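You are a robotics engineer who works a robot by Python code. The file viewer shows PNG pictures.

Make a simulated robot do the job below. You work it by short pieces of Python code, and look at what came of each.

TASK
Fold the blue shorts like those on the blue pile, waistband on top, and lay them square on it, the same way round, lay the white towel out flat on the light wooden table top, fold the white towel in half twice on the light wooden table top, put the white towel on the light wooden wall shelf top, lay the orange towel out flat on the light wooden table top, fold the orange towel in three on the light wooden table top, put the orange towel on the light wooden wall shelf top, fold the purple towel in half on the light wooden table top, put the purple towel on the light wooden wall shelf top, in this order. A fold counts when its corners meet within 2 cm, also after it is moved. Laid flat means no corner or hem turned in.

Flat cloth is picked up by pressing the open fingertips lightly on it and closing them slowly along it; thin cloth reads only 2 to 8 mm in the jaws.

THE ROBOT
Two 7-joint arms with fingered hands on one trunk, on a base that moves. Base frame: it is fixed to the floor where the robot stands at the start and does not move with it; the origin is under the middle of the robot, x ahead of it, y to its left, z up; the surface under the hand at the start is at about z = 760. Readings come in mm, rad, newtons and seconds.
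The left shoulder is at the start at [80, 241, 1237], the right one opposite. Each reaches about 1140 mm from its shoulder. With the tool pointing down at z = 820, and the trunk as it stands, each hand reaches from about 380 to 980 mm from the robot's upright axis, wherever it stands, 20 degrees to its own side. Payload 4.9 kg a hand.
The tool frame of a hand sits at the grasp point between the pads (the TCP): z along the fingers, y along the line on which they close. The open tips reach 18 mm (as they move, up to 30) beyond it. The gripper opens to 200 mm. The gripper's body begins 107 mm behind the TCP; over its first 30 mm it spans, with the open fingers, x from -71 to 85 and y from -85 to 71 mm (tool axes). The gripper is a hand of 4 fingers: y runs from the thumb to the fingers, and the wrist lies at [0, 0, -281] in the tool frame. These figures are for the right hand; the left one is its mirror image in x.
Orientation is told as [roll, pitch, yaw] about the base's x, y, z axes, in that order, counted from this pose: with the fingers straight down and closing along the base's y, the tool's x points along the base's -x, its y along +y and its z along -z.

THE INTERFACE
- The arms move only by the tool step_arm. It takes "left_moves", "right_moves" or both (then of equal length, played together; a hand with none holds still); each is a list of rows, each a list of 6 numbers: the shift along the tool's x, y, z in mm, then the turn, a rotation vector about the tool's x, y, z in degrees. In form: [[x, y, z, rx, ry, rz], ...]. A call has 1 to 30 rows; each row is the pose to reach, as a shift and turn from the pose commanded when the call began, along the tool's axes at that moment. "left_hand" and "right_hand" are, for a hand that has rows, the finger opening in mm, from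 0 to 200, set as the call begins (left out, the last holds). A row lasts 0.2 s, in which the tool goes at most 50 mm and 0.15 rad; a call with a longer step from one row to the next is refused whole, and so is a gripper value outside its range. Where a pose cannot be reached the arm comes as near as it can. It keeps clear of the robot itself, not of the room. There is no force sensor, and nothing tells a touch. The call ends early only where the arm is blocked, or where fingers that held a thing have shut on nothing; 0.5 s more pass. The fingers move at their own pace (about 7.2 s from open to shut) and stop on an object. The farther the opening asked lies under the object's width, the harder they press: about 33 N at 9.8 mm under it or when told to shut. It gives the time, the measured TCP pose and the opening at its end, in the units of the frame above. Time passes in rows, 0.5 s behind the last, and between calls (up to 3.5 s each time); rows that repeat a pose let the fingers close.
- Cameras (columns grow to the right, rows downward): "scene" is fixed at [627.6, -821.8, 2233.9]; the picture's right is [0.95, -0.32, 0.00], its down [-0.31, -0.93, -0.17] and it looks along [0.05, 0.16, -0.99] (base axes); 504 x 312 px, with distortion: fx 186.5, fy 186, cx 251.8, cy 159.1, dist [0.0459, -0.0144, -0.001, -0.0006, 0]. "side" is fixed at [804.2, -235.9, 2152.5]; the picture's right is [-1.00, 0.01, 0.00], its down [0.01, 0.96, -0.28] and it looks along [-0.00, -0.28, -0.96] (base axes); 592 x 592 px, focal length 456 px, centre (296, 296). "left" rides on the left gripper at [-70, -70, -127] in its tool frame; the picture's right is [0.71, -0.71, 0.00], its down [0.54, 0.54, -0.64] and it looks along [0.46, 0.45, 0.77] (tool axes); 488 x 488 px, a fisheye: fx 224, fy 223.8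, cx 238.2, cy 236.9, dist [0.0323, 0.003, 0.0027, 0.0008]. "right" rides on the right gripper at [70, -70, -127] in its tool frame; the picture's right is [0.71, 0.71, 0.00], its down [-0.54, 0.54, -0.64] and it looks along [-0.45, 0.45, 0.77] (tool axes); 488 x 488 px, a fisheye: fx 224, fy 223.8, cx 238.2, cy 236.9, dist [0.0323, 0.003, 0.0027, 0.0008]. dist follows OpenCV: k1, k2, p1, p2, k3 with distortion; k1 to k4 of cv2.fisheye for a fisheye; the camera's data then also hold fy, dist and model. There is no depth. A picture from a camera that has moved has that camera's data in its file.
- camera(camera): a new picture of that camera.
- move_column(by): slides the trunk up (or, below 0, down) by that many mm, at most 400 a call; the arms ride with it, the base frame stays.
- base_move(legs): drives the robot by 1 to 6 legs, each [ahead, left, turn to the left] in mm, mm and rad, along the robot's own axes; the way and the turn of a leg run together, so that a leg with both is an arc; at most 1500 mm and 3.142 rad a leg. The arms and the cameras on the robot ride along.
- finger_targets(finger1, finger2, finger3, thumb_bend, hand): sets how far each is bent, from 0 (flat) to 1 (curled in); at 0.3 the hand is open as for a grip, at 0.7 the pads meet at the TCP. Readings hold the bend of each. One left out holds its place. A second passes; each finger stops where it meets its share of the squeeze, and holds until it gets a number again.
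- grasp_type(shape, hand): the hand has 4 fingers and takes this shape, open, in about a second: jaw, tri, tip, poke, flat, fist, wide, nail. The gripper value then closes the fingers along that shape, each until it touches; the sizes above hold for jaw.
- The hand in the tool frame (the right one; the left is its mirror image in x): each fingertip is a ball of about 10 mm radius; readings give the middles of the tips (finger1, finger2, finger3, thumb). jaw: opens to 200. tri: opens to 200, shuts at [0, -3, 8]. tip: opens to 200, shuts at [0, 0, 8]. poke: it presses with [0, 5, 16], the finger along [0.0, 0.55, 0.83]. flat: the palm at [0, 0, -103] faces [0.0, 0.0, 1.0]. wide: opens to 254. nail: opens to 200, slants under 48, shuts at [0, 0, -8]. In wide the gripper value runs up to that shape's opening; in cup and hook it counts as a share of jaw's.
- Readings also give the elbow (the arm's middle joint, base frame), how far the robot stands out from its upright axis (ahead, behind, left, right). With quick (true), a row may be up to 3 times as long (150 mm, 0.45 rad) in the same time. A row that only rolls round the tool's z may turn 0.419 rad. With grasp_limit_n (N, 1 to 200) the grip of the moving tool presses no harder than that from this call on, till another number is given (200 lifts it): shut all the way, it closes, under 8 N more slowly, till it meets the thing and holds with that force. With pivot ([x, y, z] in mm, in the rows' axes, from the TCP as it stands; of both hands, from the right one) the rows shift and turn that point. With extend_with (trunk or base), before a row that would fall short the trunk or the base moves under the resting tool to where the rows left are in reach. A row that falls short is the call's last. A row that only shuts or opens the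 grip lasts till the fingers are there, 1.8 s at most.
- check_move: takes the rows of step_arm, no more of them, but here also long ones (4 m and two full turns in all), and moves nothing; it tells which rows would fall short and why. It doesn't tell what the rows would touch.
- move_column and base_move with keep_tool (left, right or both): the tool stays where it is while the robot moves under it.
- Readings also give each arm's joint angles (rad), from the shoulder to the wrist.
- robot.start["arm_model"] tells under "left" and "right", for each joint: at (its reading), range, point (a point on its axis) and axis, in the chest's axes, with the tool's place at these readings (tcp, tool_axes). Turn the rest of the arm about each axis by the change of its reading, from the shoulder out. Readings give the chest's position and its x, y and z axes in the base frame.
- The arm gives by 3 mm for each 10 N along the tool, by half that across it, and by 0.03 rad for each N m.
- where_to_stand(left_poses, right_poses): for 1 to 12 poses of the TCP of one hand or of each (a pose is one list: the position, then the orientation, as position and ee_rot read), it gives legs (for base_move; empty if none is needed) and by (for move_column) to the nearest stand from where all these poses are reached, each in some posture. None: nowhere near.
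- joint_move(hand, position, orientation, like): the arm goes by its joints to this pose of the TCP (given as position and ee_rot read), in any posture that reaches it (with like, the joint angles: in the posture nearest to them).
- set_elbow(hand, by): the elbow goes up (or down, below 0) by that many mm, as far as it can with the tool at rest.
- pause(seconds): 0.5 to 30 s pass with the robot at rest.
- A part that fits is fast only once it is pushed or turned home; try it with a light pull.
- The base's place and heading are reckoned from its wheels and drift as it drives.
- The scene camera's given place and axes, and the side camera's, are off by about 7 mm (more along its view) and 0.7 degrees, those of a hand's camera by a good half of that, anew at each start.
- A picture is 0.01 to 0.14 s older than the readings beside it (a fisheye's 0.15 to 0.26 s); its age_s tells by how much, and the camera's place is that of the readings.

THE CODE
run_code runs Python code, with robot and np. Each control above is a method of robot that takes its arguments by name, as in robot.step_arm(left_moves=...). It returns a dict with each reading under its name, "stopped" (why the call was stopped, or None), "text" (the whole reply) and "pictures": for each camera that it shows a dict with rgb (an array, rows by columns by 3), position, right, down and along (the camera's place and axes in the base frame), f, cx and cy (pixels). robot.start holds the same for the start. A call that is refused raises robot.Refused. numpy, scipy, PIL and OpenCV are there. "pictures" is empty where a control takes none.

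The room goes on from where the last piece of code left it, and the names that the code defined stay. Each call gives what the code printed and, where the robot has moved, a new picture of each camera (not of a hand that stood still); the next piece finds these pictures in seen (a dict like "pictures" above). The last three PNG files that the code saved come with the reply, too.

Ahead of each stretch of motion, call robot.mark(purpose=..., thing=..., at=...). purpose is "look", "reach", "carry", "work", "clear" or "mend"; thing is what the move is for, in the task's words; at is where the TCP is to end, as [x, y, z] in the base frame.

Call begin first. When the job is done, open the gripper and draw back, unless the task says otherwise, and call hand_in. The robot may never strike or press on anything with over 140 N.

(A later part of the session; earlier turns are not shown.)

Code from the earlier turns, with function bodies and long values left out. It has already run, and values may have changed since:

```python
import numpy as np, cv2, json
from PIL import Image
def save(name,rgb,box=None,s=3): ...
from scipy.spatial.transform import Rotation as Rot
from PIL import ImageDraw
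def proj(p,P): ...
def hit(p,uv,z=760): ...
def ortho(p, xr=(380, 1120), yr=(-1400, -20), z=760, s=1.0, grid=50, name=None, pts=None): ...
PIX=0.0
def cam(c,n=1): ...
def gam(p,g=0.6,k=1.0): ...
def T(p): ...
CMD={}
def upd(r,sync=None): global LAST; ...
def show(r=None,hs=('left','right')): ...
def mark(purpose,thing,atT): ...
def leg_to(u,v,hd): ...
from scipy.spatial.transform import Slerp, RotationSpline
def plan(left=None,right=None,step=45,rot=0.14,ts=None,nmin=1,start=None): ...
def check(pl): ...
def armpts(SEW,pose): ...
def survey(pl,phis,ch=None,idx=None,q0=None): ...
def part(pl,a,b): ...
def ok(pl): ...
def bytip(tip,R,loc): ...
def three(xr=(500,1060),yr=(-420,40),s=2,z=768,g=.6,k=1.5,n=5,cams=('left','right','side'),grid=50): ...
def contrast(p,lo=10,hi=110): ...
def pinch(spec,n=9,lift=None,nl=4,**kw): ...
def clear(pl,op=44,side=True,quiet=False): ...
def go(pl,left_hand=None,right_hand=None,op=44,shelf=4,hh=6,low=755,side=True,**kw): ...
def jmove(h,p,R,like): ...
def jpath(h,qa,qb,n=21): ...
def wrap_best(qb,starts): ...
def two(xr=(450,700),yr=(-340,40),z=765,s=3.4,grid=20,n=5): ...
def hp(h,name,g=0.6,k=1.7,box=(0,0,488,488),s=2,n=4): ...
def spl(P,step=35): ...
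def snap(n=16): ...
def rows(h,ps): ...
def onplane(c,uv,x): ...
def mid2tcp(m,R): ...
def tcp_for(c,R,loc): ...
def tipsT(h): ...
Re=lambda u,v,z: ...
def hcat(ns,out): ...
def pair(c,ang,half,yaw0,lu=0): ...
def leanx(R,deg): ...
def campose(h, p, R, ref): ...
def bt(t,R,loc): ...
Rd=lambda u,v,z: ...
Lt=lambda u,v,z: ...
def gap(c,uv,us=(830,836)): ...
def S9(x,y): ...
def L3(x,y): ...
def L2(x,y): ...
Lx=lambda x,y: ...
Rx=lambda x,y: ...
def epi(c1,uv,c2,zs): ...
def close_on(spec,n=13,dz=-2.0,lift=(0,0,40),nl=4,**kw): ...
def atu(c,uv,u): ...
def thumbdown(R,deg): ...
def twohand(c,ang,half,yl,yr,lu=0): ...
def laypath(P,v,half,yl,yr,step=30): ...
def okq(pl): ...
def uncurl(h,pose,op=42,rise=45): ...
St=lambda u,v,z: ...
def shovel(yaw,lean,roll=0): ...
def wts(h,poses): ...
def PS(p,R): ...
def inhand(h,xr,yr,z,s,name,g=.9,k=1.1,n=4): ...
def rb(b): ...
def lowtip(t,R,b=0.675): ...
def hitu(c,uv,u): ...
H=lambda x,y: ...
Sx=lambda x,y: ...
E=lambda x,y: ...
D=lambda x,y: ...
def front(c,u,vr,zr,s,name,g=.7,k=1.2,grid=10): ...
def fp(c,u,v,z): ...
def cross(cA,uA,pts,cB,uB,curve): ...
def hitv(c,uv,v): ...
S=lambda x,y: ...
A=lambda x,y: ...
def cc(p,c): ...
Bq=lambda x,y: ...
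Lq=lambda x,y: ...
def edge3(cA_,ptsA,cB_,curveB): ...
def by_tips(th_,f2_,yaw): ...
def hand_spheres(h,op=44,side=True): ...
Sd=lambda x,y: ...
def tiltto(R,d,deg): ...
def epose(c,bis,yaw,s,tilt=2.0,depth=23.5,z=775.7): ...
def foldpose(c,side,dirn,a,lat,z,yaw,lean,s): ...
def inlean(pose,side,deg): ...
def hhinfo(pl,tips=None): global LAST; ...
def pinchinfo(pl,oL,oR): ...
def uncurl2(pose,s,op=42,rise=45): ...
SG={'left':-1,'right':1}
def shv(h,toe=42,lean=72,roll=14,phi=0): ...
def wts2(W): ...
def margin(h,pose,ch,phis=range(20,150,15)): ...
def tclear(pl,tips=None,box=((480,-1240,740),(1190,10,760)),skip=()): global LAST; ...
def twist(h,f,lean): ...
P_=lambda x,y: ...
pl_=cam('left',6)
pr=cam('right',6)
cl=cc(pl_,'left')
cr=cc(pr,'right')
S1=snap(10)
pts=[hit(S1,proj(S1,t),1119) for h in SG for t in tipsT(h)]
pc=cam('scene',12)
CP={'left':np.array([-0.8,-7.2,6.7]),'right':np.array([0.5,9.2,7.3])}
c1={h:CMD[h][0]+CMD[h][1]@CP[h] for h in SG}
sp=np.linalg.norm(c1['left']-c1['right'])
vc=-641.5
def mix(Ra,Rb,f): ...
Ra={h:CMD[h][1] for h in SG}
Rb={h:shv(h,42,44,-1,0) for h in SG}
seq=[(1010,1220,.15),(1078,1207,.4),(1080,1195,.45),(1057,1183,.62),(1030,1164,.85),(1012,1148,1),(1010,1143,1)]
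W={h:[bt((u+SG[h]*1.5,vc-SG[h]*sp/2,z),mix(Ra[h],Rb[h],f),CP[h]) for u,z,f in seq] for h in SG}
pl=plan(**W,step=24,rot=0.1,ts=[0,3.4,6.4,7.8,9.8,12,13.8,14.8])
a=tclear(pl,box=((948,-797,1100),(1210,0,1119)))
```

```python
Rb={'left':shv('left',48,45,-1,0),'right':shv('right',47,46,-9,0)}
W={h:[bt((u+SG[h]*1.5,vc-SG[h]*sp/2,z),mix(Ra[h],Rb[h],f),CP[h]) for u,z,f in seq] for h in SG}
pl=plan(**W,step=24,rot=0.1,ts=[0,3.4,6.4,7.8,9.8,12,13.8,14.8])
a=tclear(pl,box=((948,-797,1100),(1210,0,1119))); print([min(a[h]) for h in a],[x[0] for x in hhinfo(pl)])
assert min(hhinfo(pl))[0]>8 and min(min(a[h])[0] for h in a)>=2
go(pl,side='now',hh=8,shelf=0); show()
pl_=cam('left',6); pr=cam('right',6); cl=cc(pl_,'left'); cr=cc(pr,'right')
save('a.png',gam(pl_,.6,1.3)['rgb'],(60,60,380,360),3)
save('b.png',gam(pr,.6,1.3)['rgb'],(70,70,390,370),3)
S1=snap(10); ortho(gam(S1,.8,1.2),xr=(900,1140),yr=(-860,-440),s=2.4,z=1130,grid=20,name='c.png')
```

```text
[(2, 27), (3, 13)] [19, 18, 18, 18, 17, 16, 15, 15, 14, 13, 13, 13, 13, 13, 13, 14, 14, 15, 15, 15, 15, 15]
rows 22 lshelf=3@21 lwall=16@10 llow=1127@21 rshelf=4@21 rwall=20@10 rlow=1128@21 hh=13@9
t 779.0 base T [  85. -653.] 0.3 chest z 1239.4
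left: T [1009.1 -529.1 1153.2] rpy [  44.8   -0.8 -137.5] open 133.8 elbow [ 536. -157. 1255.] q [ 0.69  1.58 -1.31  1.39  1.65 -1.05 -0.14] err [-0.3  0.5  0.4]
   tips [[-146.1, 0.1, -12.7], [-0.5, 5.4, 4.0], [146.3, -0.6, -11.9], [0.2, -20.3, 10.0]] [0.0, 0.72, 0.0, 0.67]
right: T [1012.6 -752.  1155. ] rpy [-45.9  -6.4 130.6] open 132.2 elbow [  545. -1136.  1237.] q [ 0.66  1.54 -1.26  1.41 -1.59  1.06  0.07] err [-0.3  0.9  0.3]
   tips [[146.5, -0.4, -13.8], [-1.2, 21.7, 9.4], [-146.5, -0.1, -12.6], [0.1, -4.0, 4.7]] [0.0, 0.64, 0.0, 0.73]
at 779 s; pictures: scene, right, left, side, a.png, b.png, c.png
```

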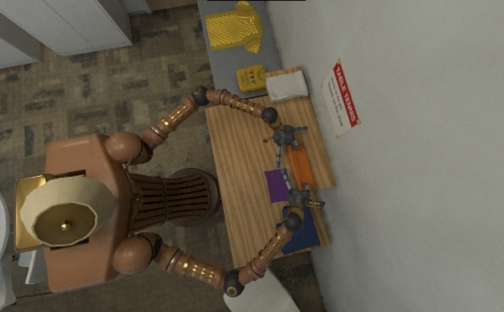

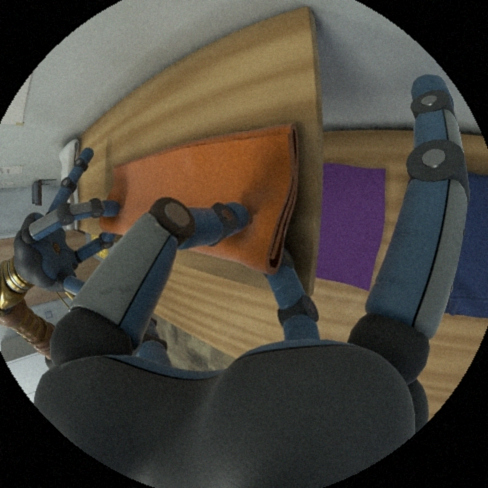

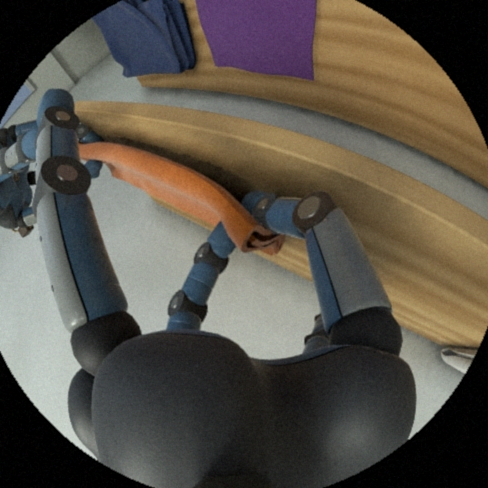

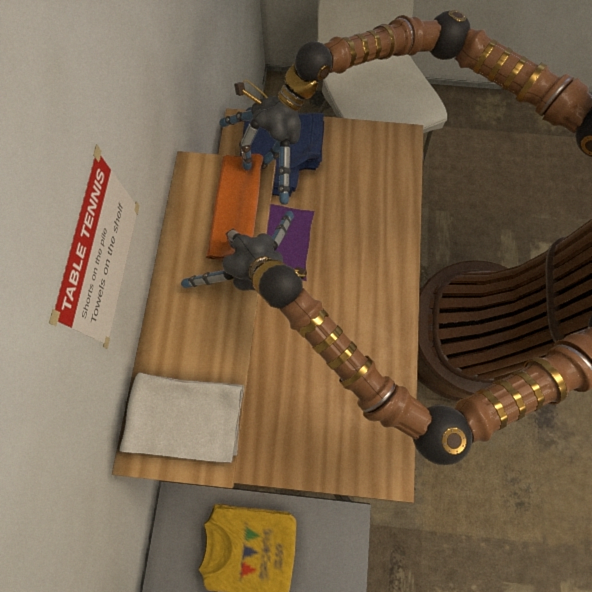

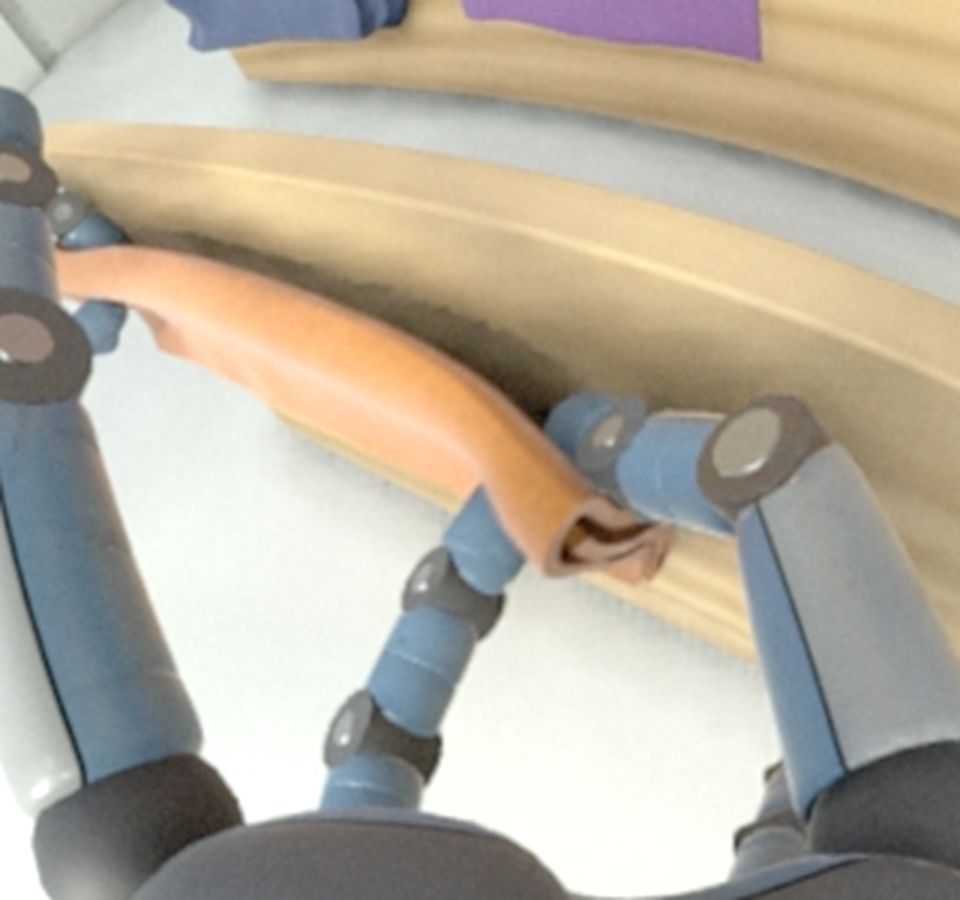

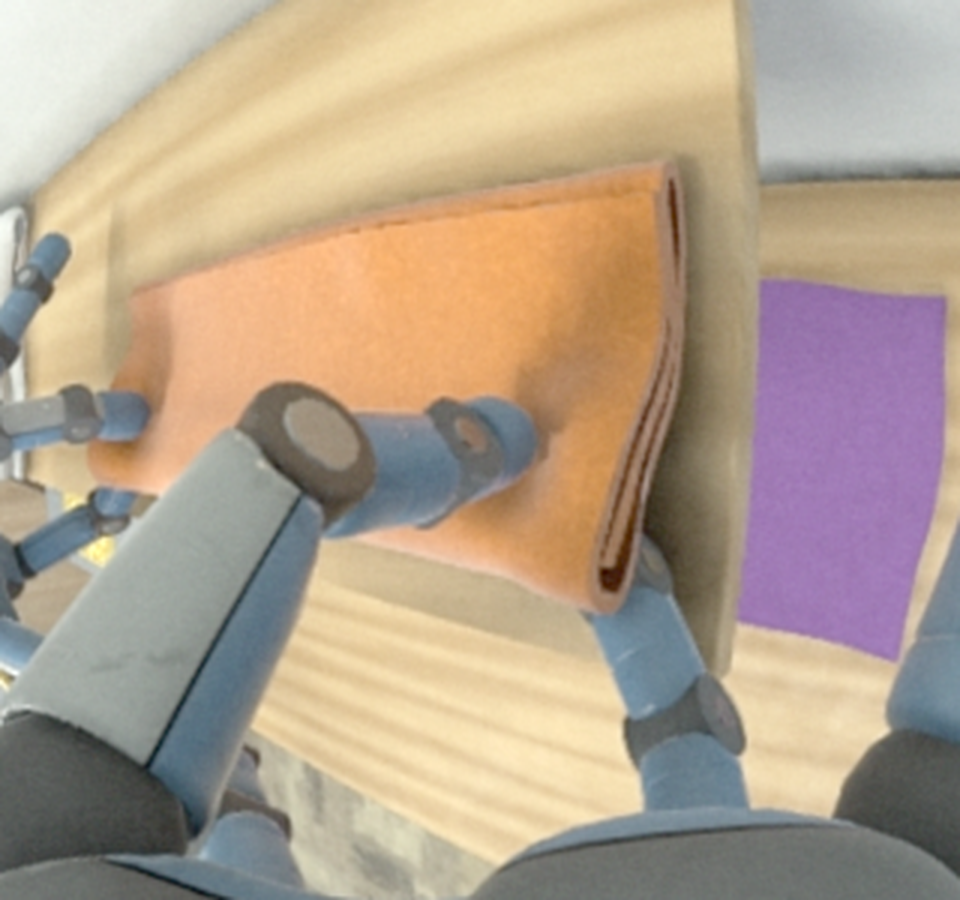

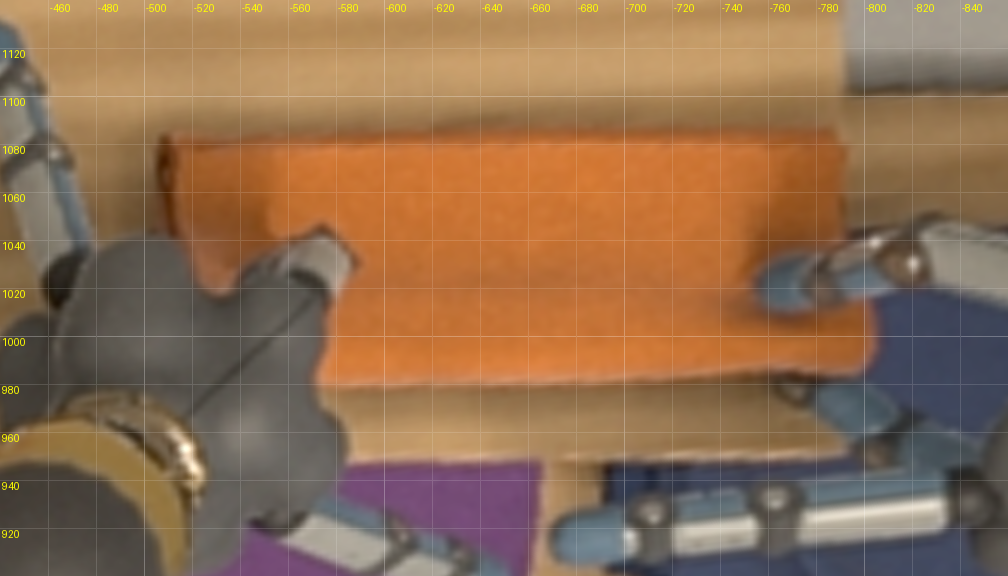

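```python
mark('clear','orange towel',(975,-800,1160))
upd(robot.finger_targets(thumb_bend=0.6,hand='right'))
upd(robot.finger_targets(finger2=0.6,hand='left'))
W={h:[(CMD[h][0]+[-6,-SG[h]*18,0],CMD[h][1]),(CMD[h][0]+[-18,-SG[h]*40,1],CMD[h][1]),(CMD[h][0]+[-38,-SG[h]*54,8],CMD[h][1])] for h in SG}
pl=plan(**W,step=8)
go(pl,side='now',hh=8,shelf=0); show()
pl_=cam('left',6); pr=cam('right',6); cl=cc(pl_,'left'); cr=cc(pr,'right')
save('a.png',gam(pl_,.6,1.3)['rgb'],(60,100,330,330),3.6)
save('b.png',gam(pr,.6,1.3)['rgb'],(70,70,340,300),3.6)
S1=snap(12); ortho(gam(S1,.8,1.2),xr=(900,1140),yr=(-860,-440),s=2.4,z=1130,grid=20,name='c.png')
```

```text
rows 11 lshelf=7@0 lwall=79@0 llow=1131@0 rshelf=8@0 rwall=90@0 rlow=1132@0 hh=20@0
t 785.5 base T [  85. -653.] 0.3 chest z 1240.4
left: T [ 971.4 -475.7 1161.4] rpy [  44.8   -0.7 -137.3] open 133.1 elbow [ 498. -109. 1252.] q [ 0.82  1.57 -1.29  1.51  1.68 -1.07 -0.15] err [-0.  -0.1  0.6]
   tips [[-146.1, 0.1, -12.7], [0.6, 34.9, 7.6], [146.3, -0.6, -11.9], [0.1, -16.7, 7.5]] [0.0, 0.6, 0.0, 0.67]
right: T [ 974.1 -806.6 1163.9] rpy [-45.9  -6.4 130.6] open 136.6 elbow [  508. -1185.  1232.] q [ 0.8   1.52 -1.24  1.54 -1.57  1.09  0.06] err [-0.8  0.3  1.2]
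   tips [[146.5, -0.4, -13.8], [-0.1, 17.8, 7.9], [-146.5, -0.1, -12.6], [0.3, -35.1, 6.9]] [0.0, 0.67, 0.0, 0.6]
at 786 s; pictures: scene, right, left, side, a.png, b.png, c.png
```

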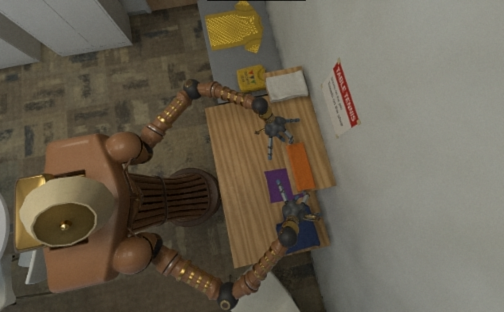

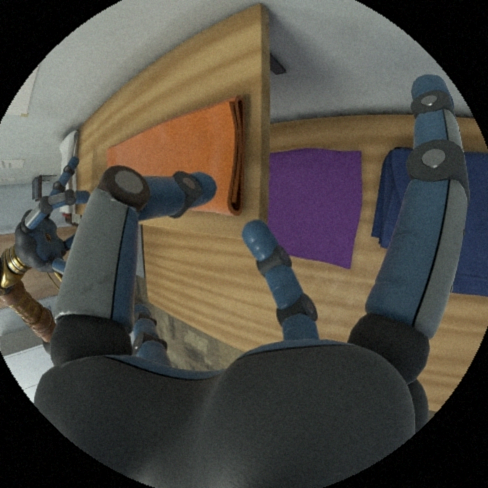

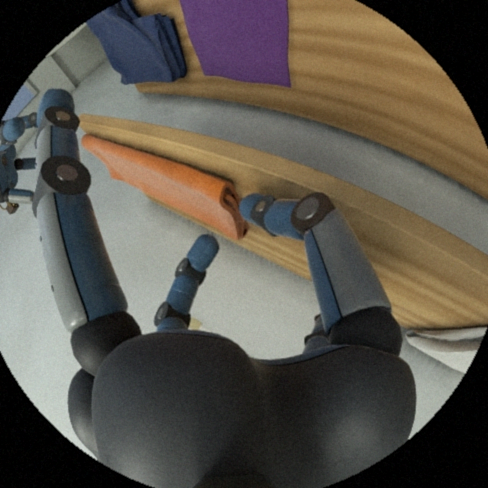

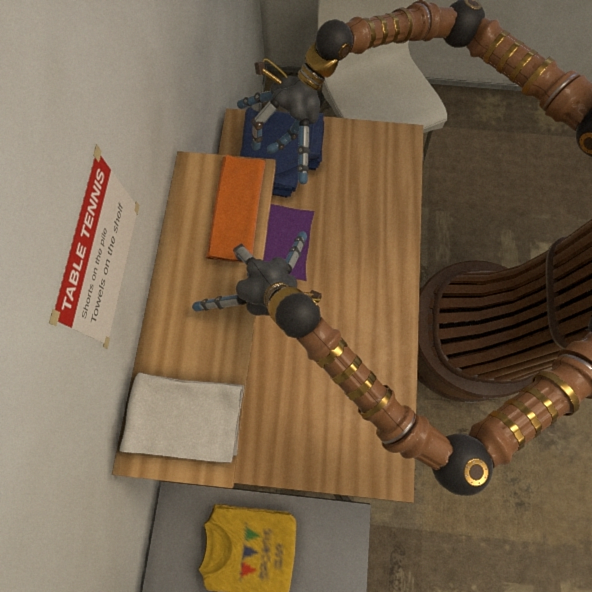

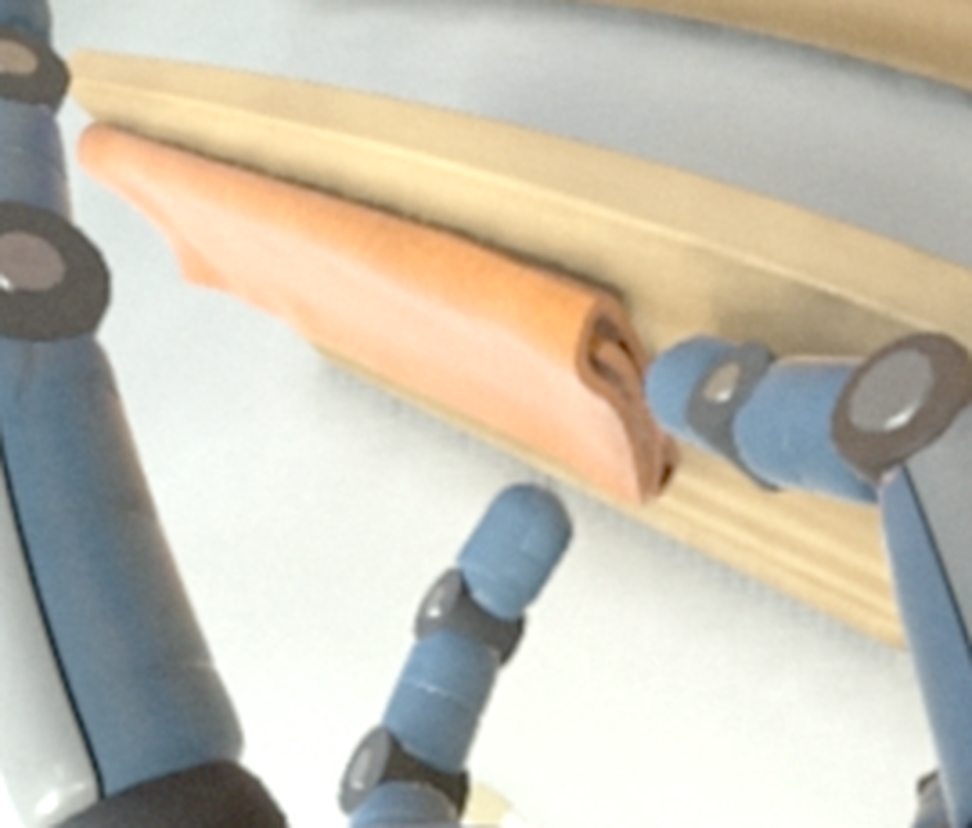

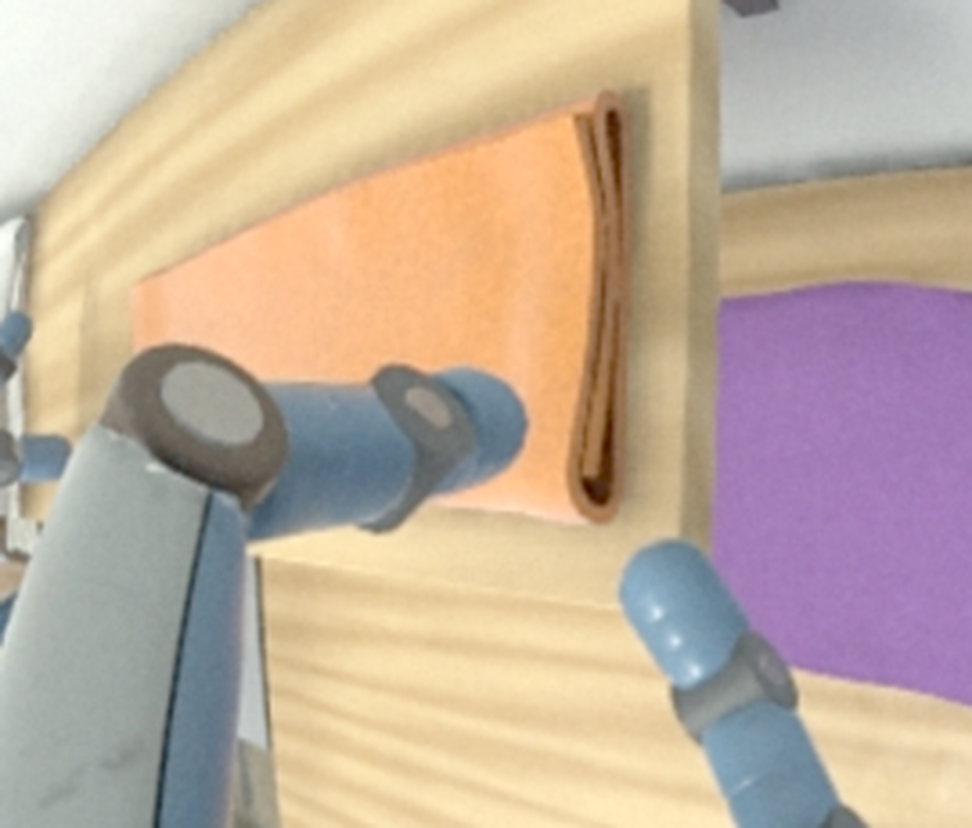

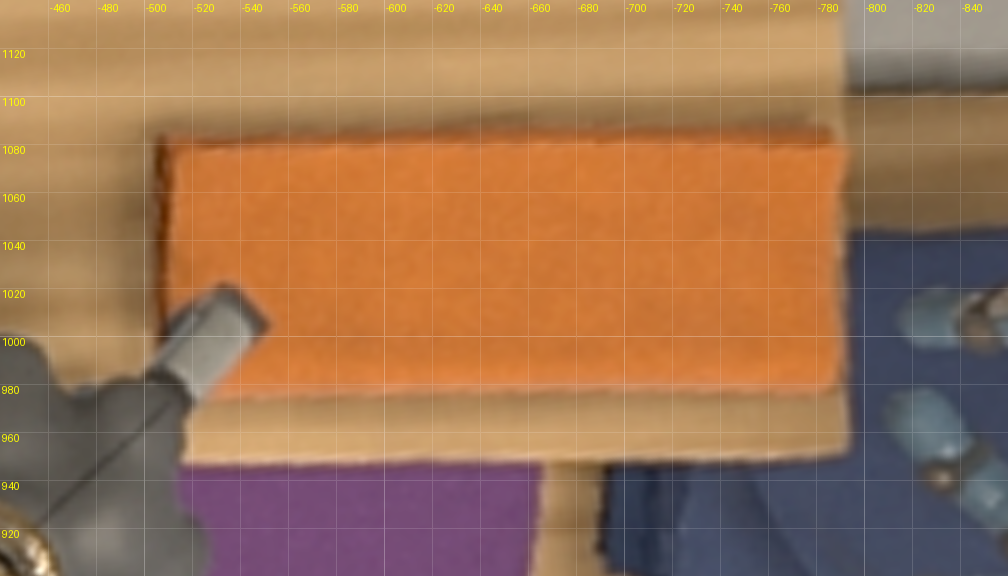

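```python
pr=cam('right',20); cr=cc(pr,'right'); pl_=cam('left',20); cl=cc(pl_,'left')
def sidev(c,v,ur,zr,s,name,g=.6,k=1.3):
    W_=int((ur[1]-ur[0])*s);Hh=int((zr[1]-zr[0])*s)
    U,Z=np.meshgrid(ur[0]+(np.arange(W_)+.5)/s,zr[1]-(np.arange(Hh)+.5)/s)
    uv=proj(c,np.stack([U,np.full_like(U,v),Z],-1)).astype(np.float32)
    im=cv2.remap(gam(c,g,k)['rgb'],uv[...,0]-PIX,uv[...,1]-PIX,cv2.INTER_CUBIC)
    I=Image.fromarray(im); Dd=ImageDraw.Draw(I)
    for u in range(int(np.ceil(ur[0]/10))*10,int(ur[1]),10): x=(u-ur[0])*s; Dd.line([(x,0),(x,8)],fill=(255,0,0)); Dd.text((x+2,8),str(u),fill=(255,0,0))
    for z in range(int(np.ceil(zr[0]/10))*10,int(zr[1]),10): x=(zr[1]-z)*s; Dd.line([(0,x),(8,x)],fill=(255,0,0)); Dd.text((10,x-5),str(z),fill=(255,0,0))
    I.save(name)
print(cr['position'],cl['position'])
print('bottom of end',hit(cr,(70+627/3.6,70+300/3.6),1119.5).round(1),'shelf end',hit(cr,(70+688/3.6,70+300/3.6),1119).round(1))
ve=hit(cr,(70+627/3.6,70+300/3.6),1119.5)[1]
sidev(cr,ve,(965,1105),(1105,1165),7,'a.png')
ortho(gam(cl,.7,1.2),xr=(780,1200),yr=(-980,-540),s=2.2,z=762,grid=20,name='b.png')
ortho(gam(cr,.7,1.2),xr=(780,1200),yr=(-980,-540),s=2.2,z=762,grid=20,name='c.png')
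```

```text
[ 994.40475682 -897.85593103 1289.98248906] [ 820.17105174 -418.7329682  1204.96625848]
bottom of end [1033.1 -780.1 1119.5] shelf end [1032.1 -797.8 1119. ]
at 786 s; pictures: a.png, b.png, c.png
```

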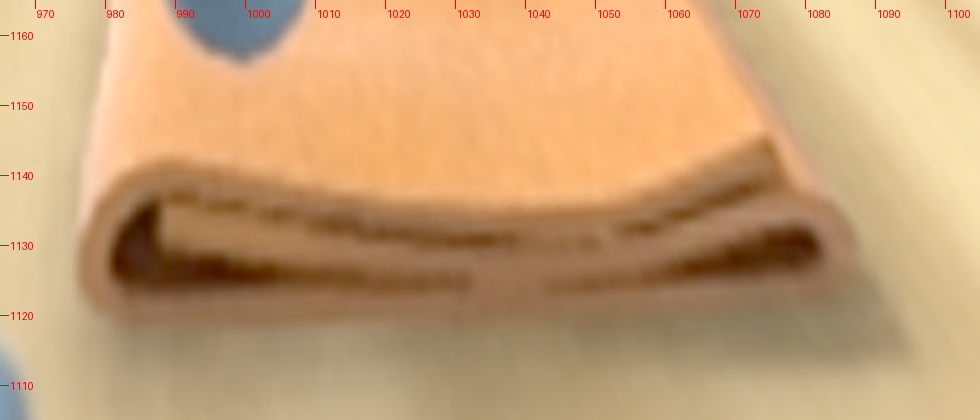

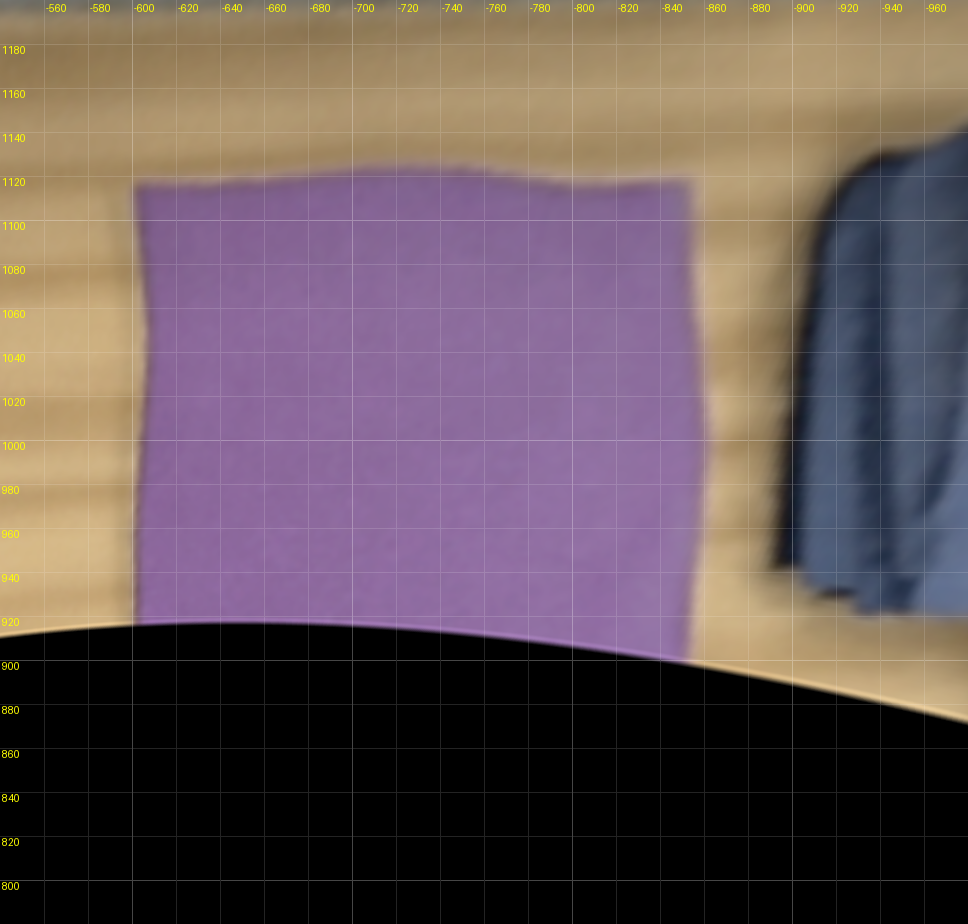

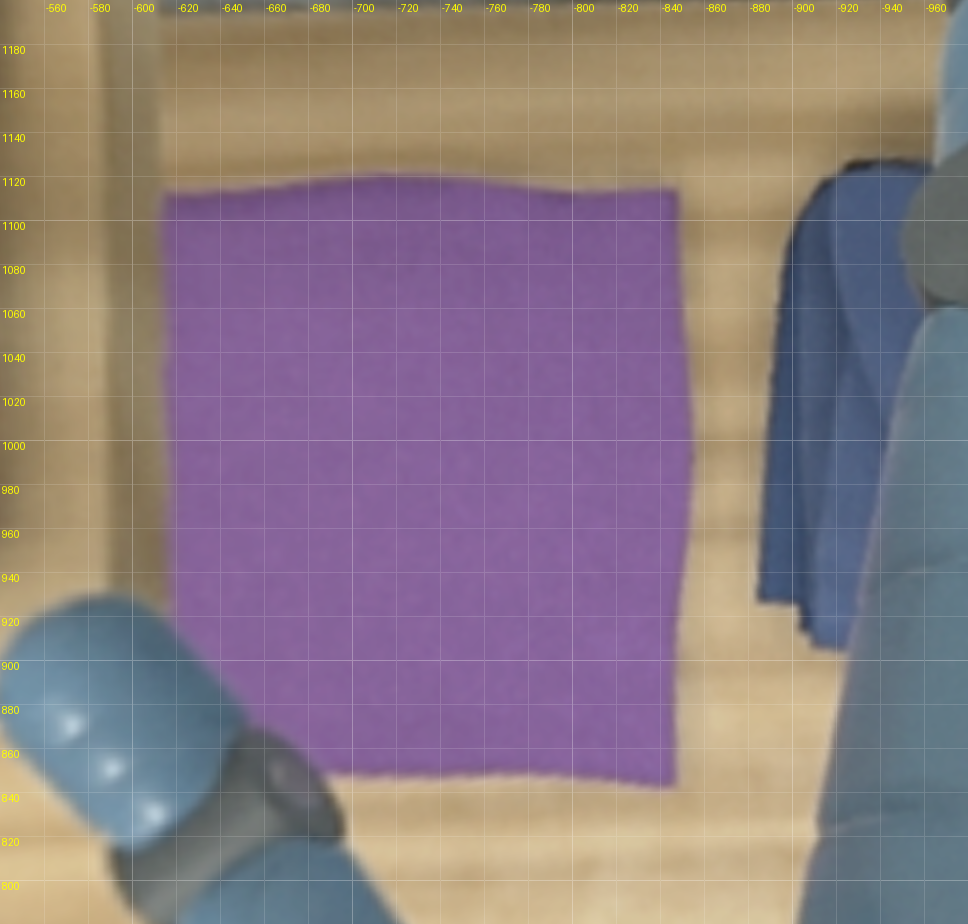

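```python
save('a.png',gam(pl_,.6,1.4)['rgb'],(205,170,265,250),12)
print(hit(cl,(60+628/3.6,100+300/3.6),1121).round(1),hit(cl,(60+680/3.6,100+465/3.6),1121).round(1))
sidev(cl,-502,(965,1105),(1105,1165),7,'b.png')
S1=snap(30); ortho(gam(S1,.6,1.4),xr=(1030,1110),yr=(-560,-480),s=10,z=1130,grid=10,name='c.png')
```

```text
[ 984.5 -505.7 1121. ] [1092.3 -506.6 1121. ]
at 786 s; pictures: a.png, b.png, c.png
```

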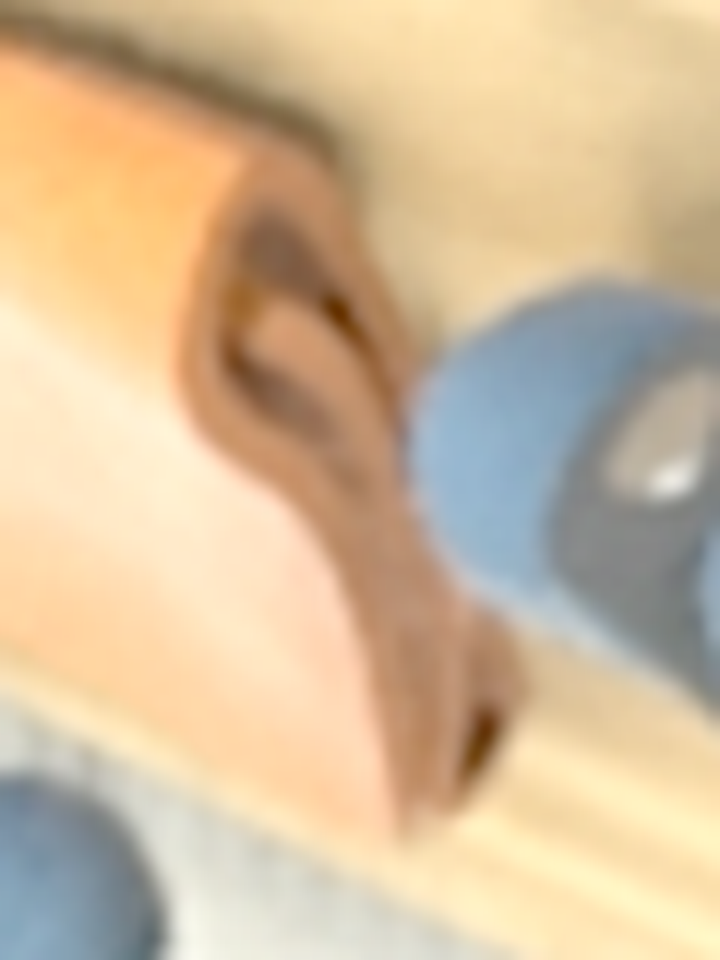

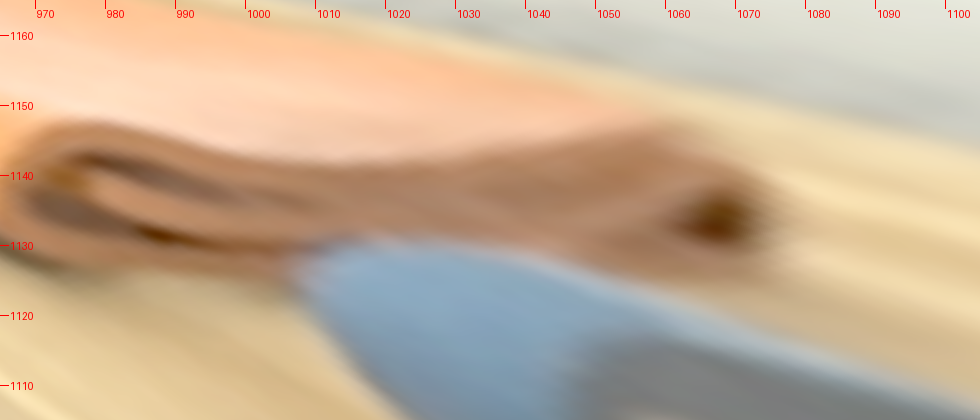

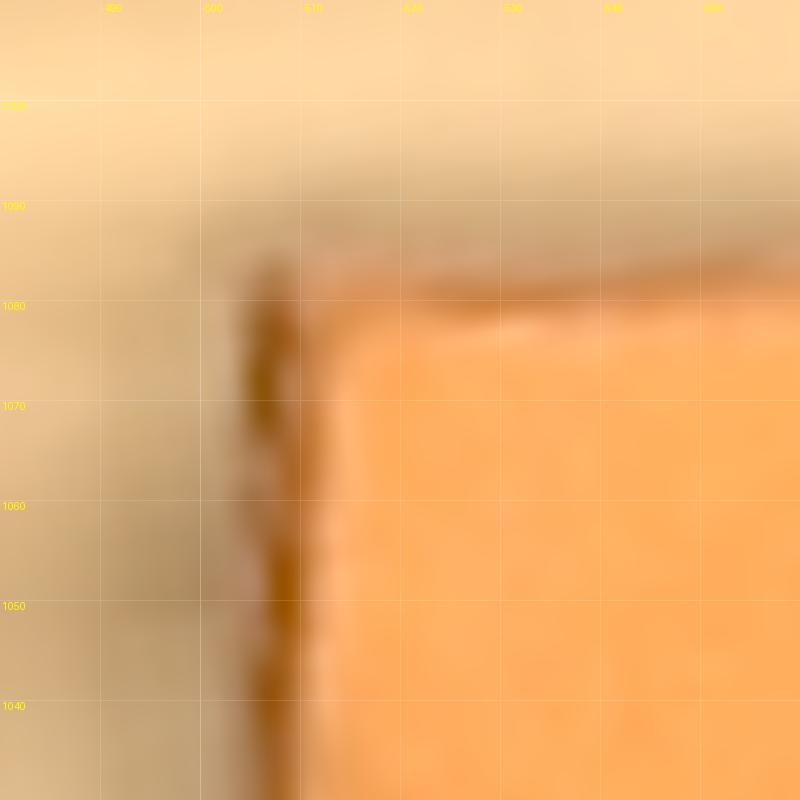

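```python
loc={'left':np.array([0.1,-16.7,7.5]),'right':np.array([-0.1,17.8,7.9])}
Rp={'left':shv('left',46,40,2,0),'right':shv('right',46,40,-2,0)}
tp={'left':np.array([1070,-514,1136.5]),'right':np.array([1072,-770,1136.5])}
W={h:[bt((1005,tp[h][1]-SG[h]*24,1170),mix(CMD[h][1],Rp[h],.6),loc[h]),bt(tp[h]+[-16,-SG[h]*4,34],Rp[h],loc[h]),bt(tp[h]+[-1,0,20],Rp[h],loc[h])] for h in SG}
pl=plan(**W,step=24)
for h in SG: pl[h]+=[bt(tp[h]+[0,0,dz],Rp[h],loc[h]) for dz in(9,2,0,0,0,7,22)]+[bt(tp[h]+d,Rp[h],loc[h]) for d in([-16,0,36],[-44,-SG[h]*4,42],[-80,-SG[h]*10,44],[-115,-SG[h]*16,40])]
a=tclear(pl,box=((974,-782,1100),(1088,-503,1143)),skip=()); print(a,min(hhinfo(pl)))
mark('work','orange towel',pl['right'][-8][0])
go(pl,side='now',hh=8,shelf=0); show()
pr=cam('right',20); cr=cc(pr,'right'); pl_=cam('left',20); cl=cc(pl_,'left')
sidev(cr,-780,(965,1105),(1105,1165),7,'a.png')
save('b.png',gam(pl_,.6,1.4)['rgb'],(170,140,290,260),8)
S1=snap(12); ortho(gam(S1,.8,1.2),xr=(900,1140),yr=(-860,-440),s=2.4,z=1130,grid=20,name='c.png')
```

```text
{'left': [(19, 27), (20, 27), (20, 27), (18, 27), (17, 27), (13, 27), (3, 27), (-8, 27), (-15, 27), (-17, 27), (-17, 27), (-17, 27), (-10, 27), (5, 27), (19, 27), (25, 27), (27, 27), (29, 27)], 'right': [(16, 13), (19, 13), (19, 13), (17, 13), (17, 13), (13, 13), (3, 13), (-8, 13), (-15, 13), (-17, 13), (-17, 13), (-17, 13), (-10, 13), (5, 13), (19, 13), (25, 13), (27, 13), (28, 13)]} (34, 6, 20)
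rows 18 lshelf=8@9 lwall=12@7 llow=1132@9 rshelf=8@9 rwall=15@7 rlow=1132@9 hh=34@14
t 790.3 base T [  85. -653.] 0.3 chest z 1239.9
left: T [ 958.8 -503.7 1194.8] rpy [  39.9    1.1 -137.3] open 133.1 elbow [ 511. -130. 1298.] q [ 0.77  1.68 -1.3   1.51  1.69 -1.15 -0.07] err [-1.3  0.5  1.8]
   tips [[-146.1, 0.1, -12.7], [0.6, 34.9, 7.6], [146.3, -0.6, -11.9], [0.1, -16.7, 7.5]] [0.0, 0.6, 0.0, 0.67]
right: T [ 961.6 -780.2 1195.6] rpy [-39.8  -1.2 134.5] open 136.6 elbow [  526. -1160.  1282.] q [ 0.73  1.64 -1.25  1.5  -1.52  1.2   0.02] err [-1.8  0.1  1.6]
   tips [[146.5, -0.4, -13.8], [0.3, 16.8, 8.0], [-146.5, -0.1, -12.6], [0.3, -35.1, 6.9]] [0.0, 0.67, 0.0, 0.6]
at 790 s; pictures: scene, right, left, side, a.png, b.png, c.png
```

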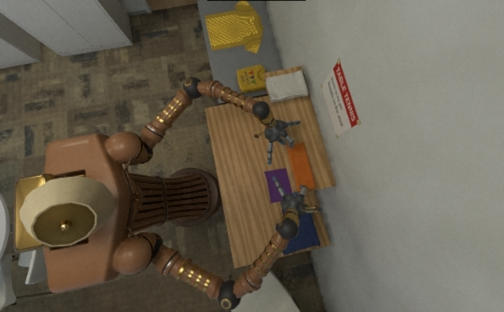

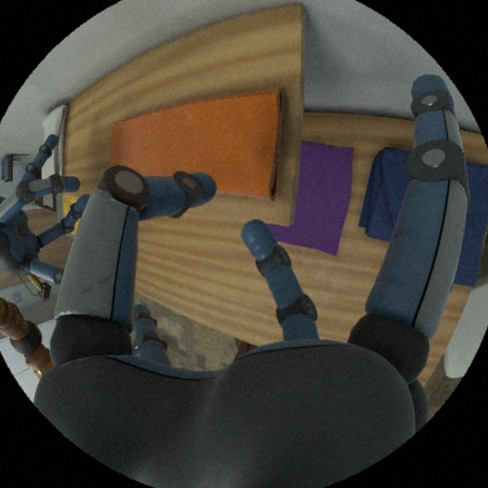

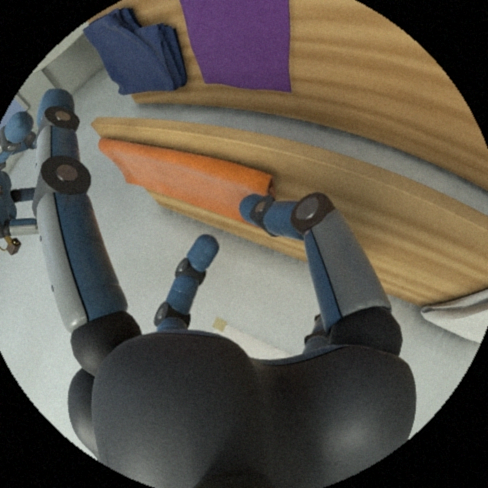

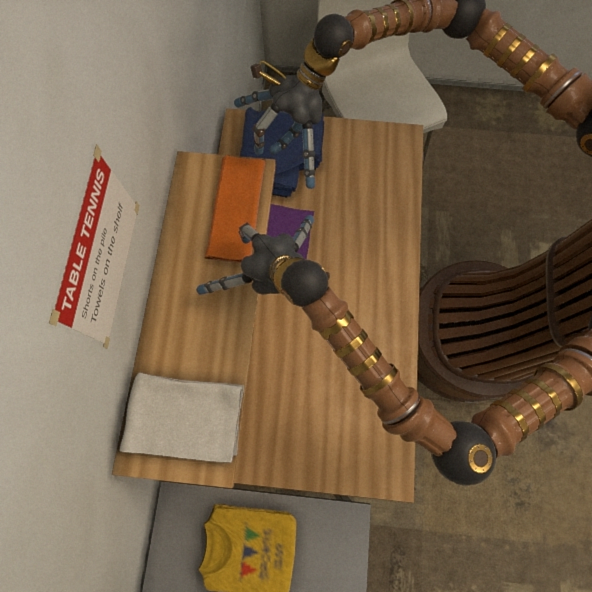

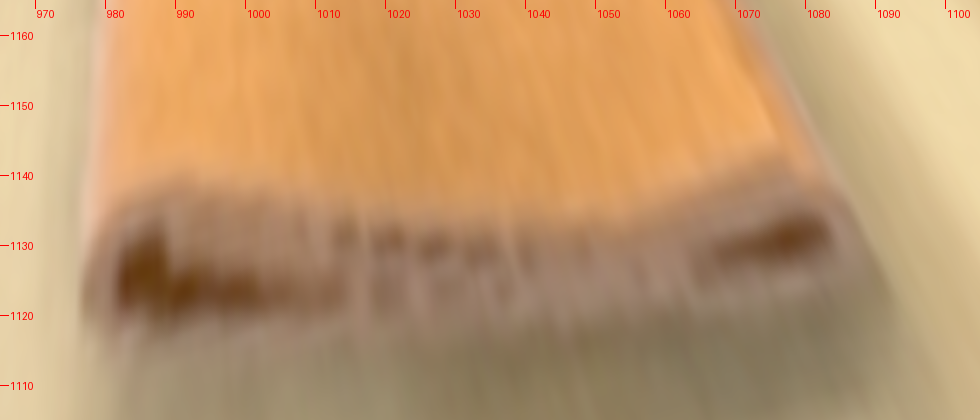

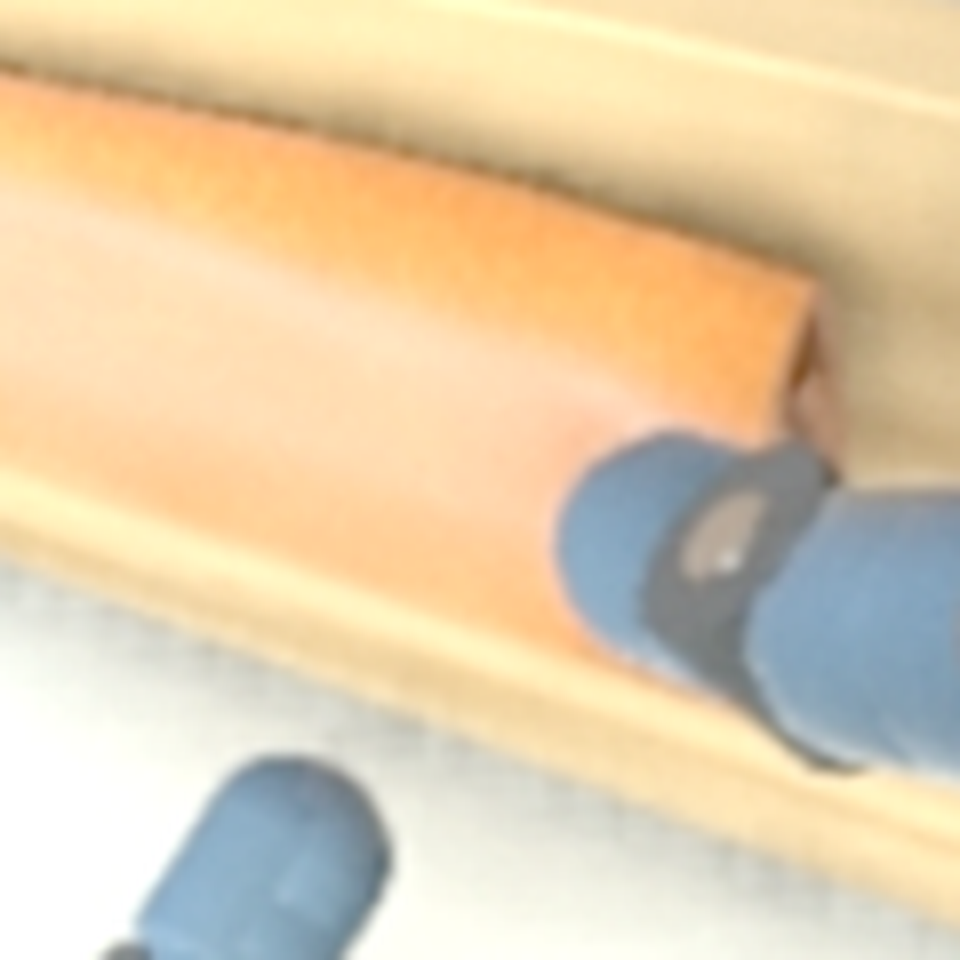

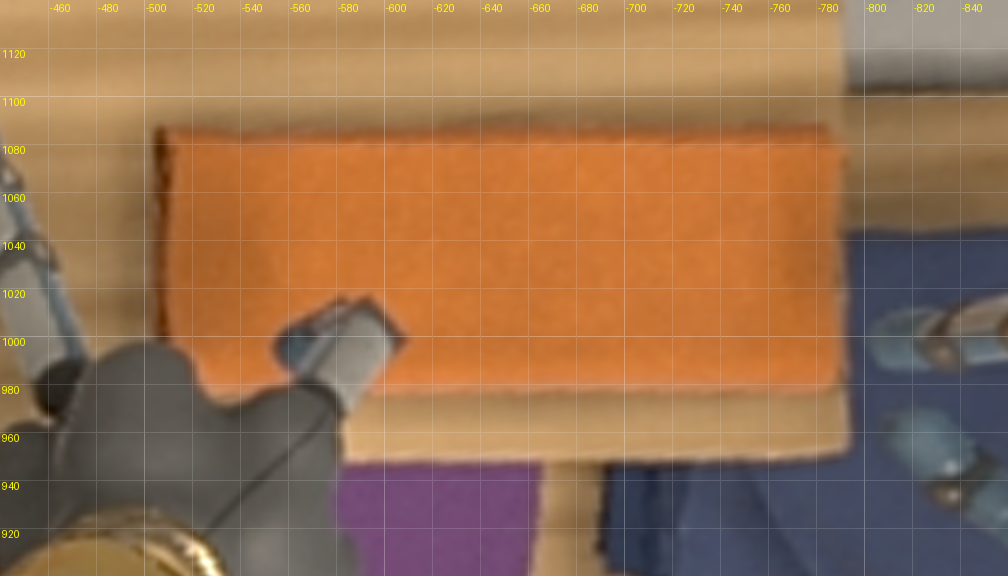

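```python
PILE=[((925,-1215,760),(1135,-884,822)),((830,-1215,760),(930,-910,822))]
Rd={h:shv(h,76,22,0,0) for h in SG}
d0={'left':np.array([866,-645,770.7]),'right':np.array([864,-801,770.7])}
W={h:[bt((830,-520 if h=='left' else -785,1160),shv(h,48,38,2),loc[h]),bt((775,-560 if h=='left' else -800,1040),shv(h,56,33,0),loc[h]),bt((795,-620 if h=='left' else -803,890),shv(h,70,26,0),loc[h]),bt(d0[h]+[-14,0,44],Rd[h],loc[h]),bt(d0[h]+[0,0,20],Rd[h],loc[h])] for h in SG}
pl=plan(**W,step=44,rot=0.14)
print([[min(v) for v in tclear(pl,box=b).values()] for b in PILE],[min(v) for v in tclear(pl,box=((974,-782,1100),(1088,-503,1143))).values()],min(hhinfo(pl)))
mark('reach','purple towel',bt(d0['right'],Rd['right'],loc['right'])[0])
go(pl,side='now',hh=10,shelf=12); show()
pr=cam('right',6); cr=cc(pr,'right'); pl_=cam('left',6); cl=cc(pl_,'left')
ortho(gam(cl,.7,1.2),xr=(800,1150),yr=(-900,-550),s=2.6,z=763,grid=20,name='a.png')
ortho(gam(cr,.7,1.2),xr=(800,1150),yr=(-950,-600),s=2.6,z=763,grid=20,name='b.png')
```

```text
[[(183, 11), (43, 5)], [(203, 11), (35, 9)]] [(37, 27), (36, 13)] (26, 11, 25)
rows 18 lshelf=26@6 lwall=142@0 llow=787@17 rshelf=49@0 rwall=143@0 rlow=787@17 hh=26@17
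t 795.1 base T [  85. -653.] 0.3 chest z 1239.2
left: T [ 869.2 -657.2  804.4] rpy [  22.1   -0.  -165.9] open 133.1 elbow [ 571. -244. 1140.] q [ 0.48  1.36 -1.7   1.42  1.53 -1.06 -0.42] err [0.2 0.1 0.5]
   tips [[-146.1, 0.1, -12.7], [0.6, 34.9, 7.6], [146.3, -0.6, -11.9], [0.1, -16.7, 7.5]] [0.0, 0.6, 0.0, 0.67]
right: T [ 867.8 -787.6  805.6] rpy [-22.2   0.1 165.9] open 136.6 elbow [  514. -1149.  1116.] q [ 0.73  1.3  -1.64  1.49 -1.63  1.16 -0.6 ] err [0.4 0.3 0.9]
   tips [[146.5, -0.4, -13.8], [0.3, 16.8, 8.0], [-146.5, -0.1, -12.6], [0.3, -35.1, 6.9]] [0.0, 0.67, 0.0, 0.6]
at 795 s; pictures: scene, right, left, side, a.png, b.png
```

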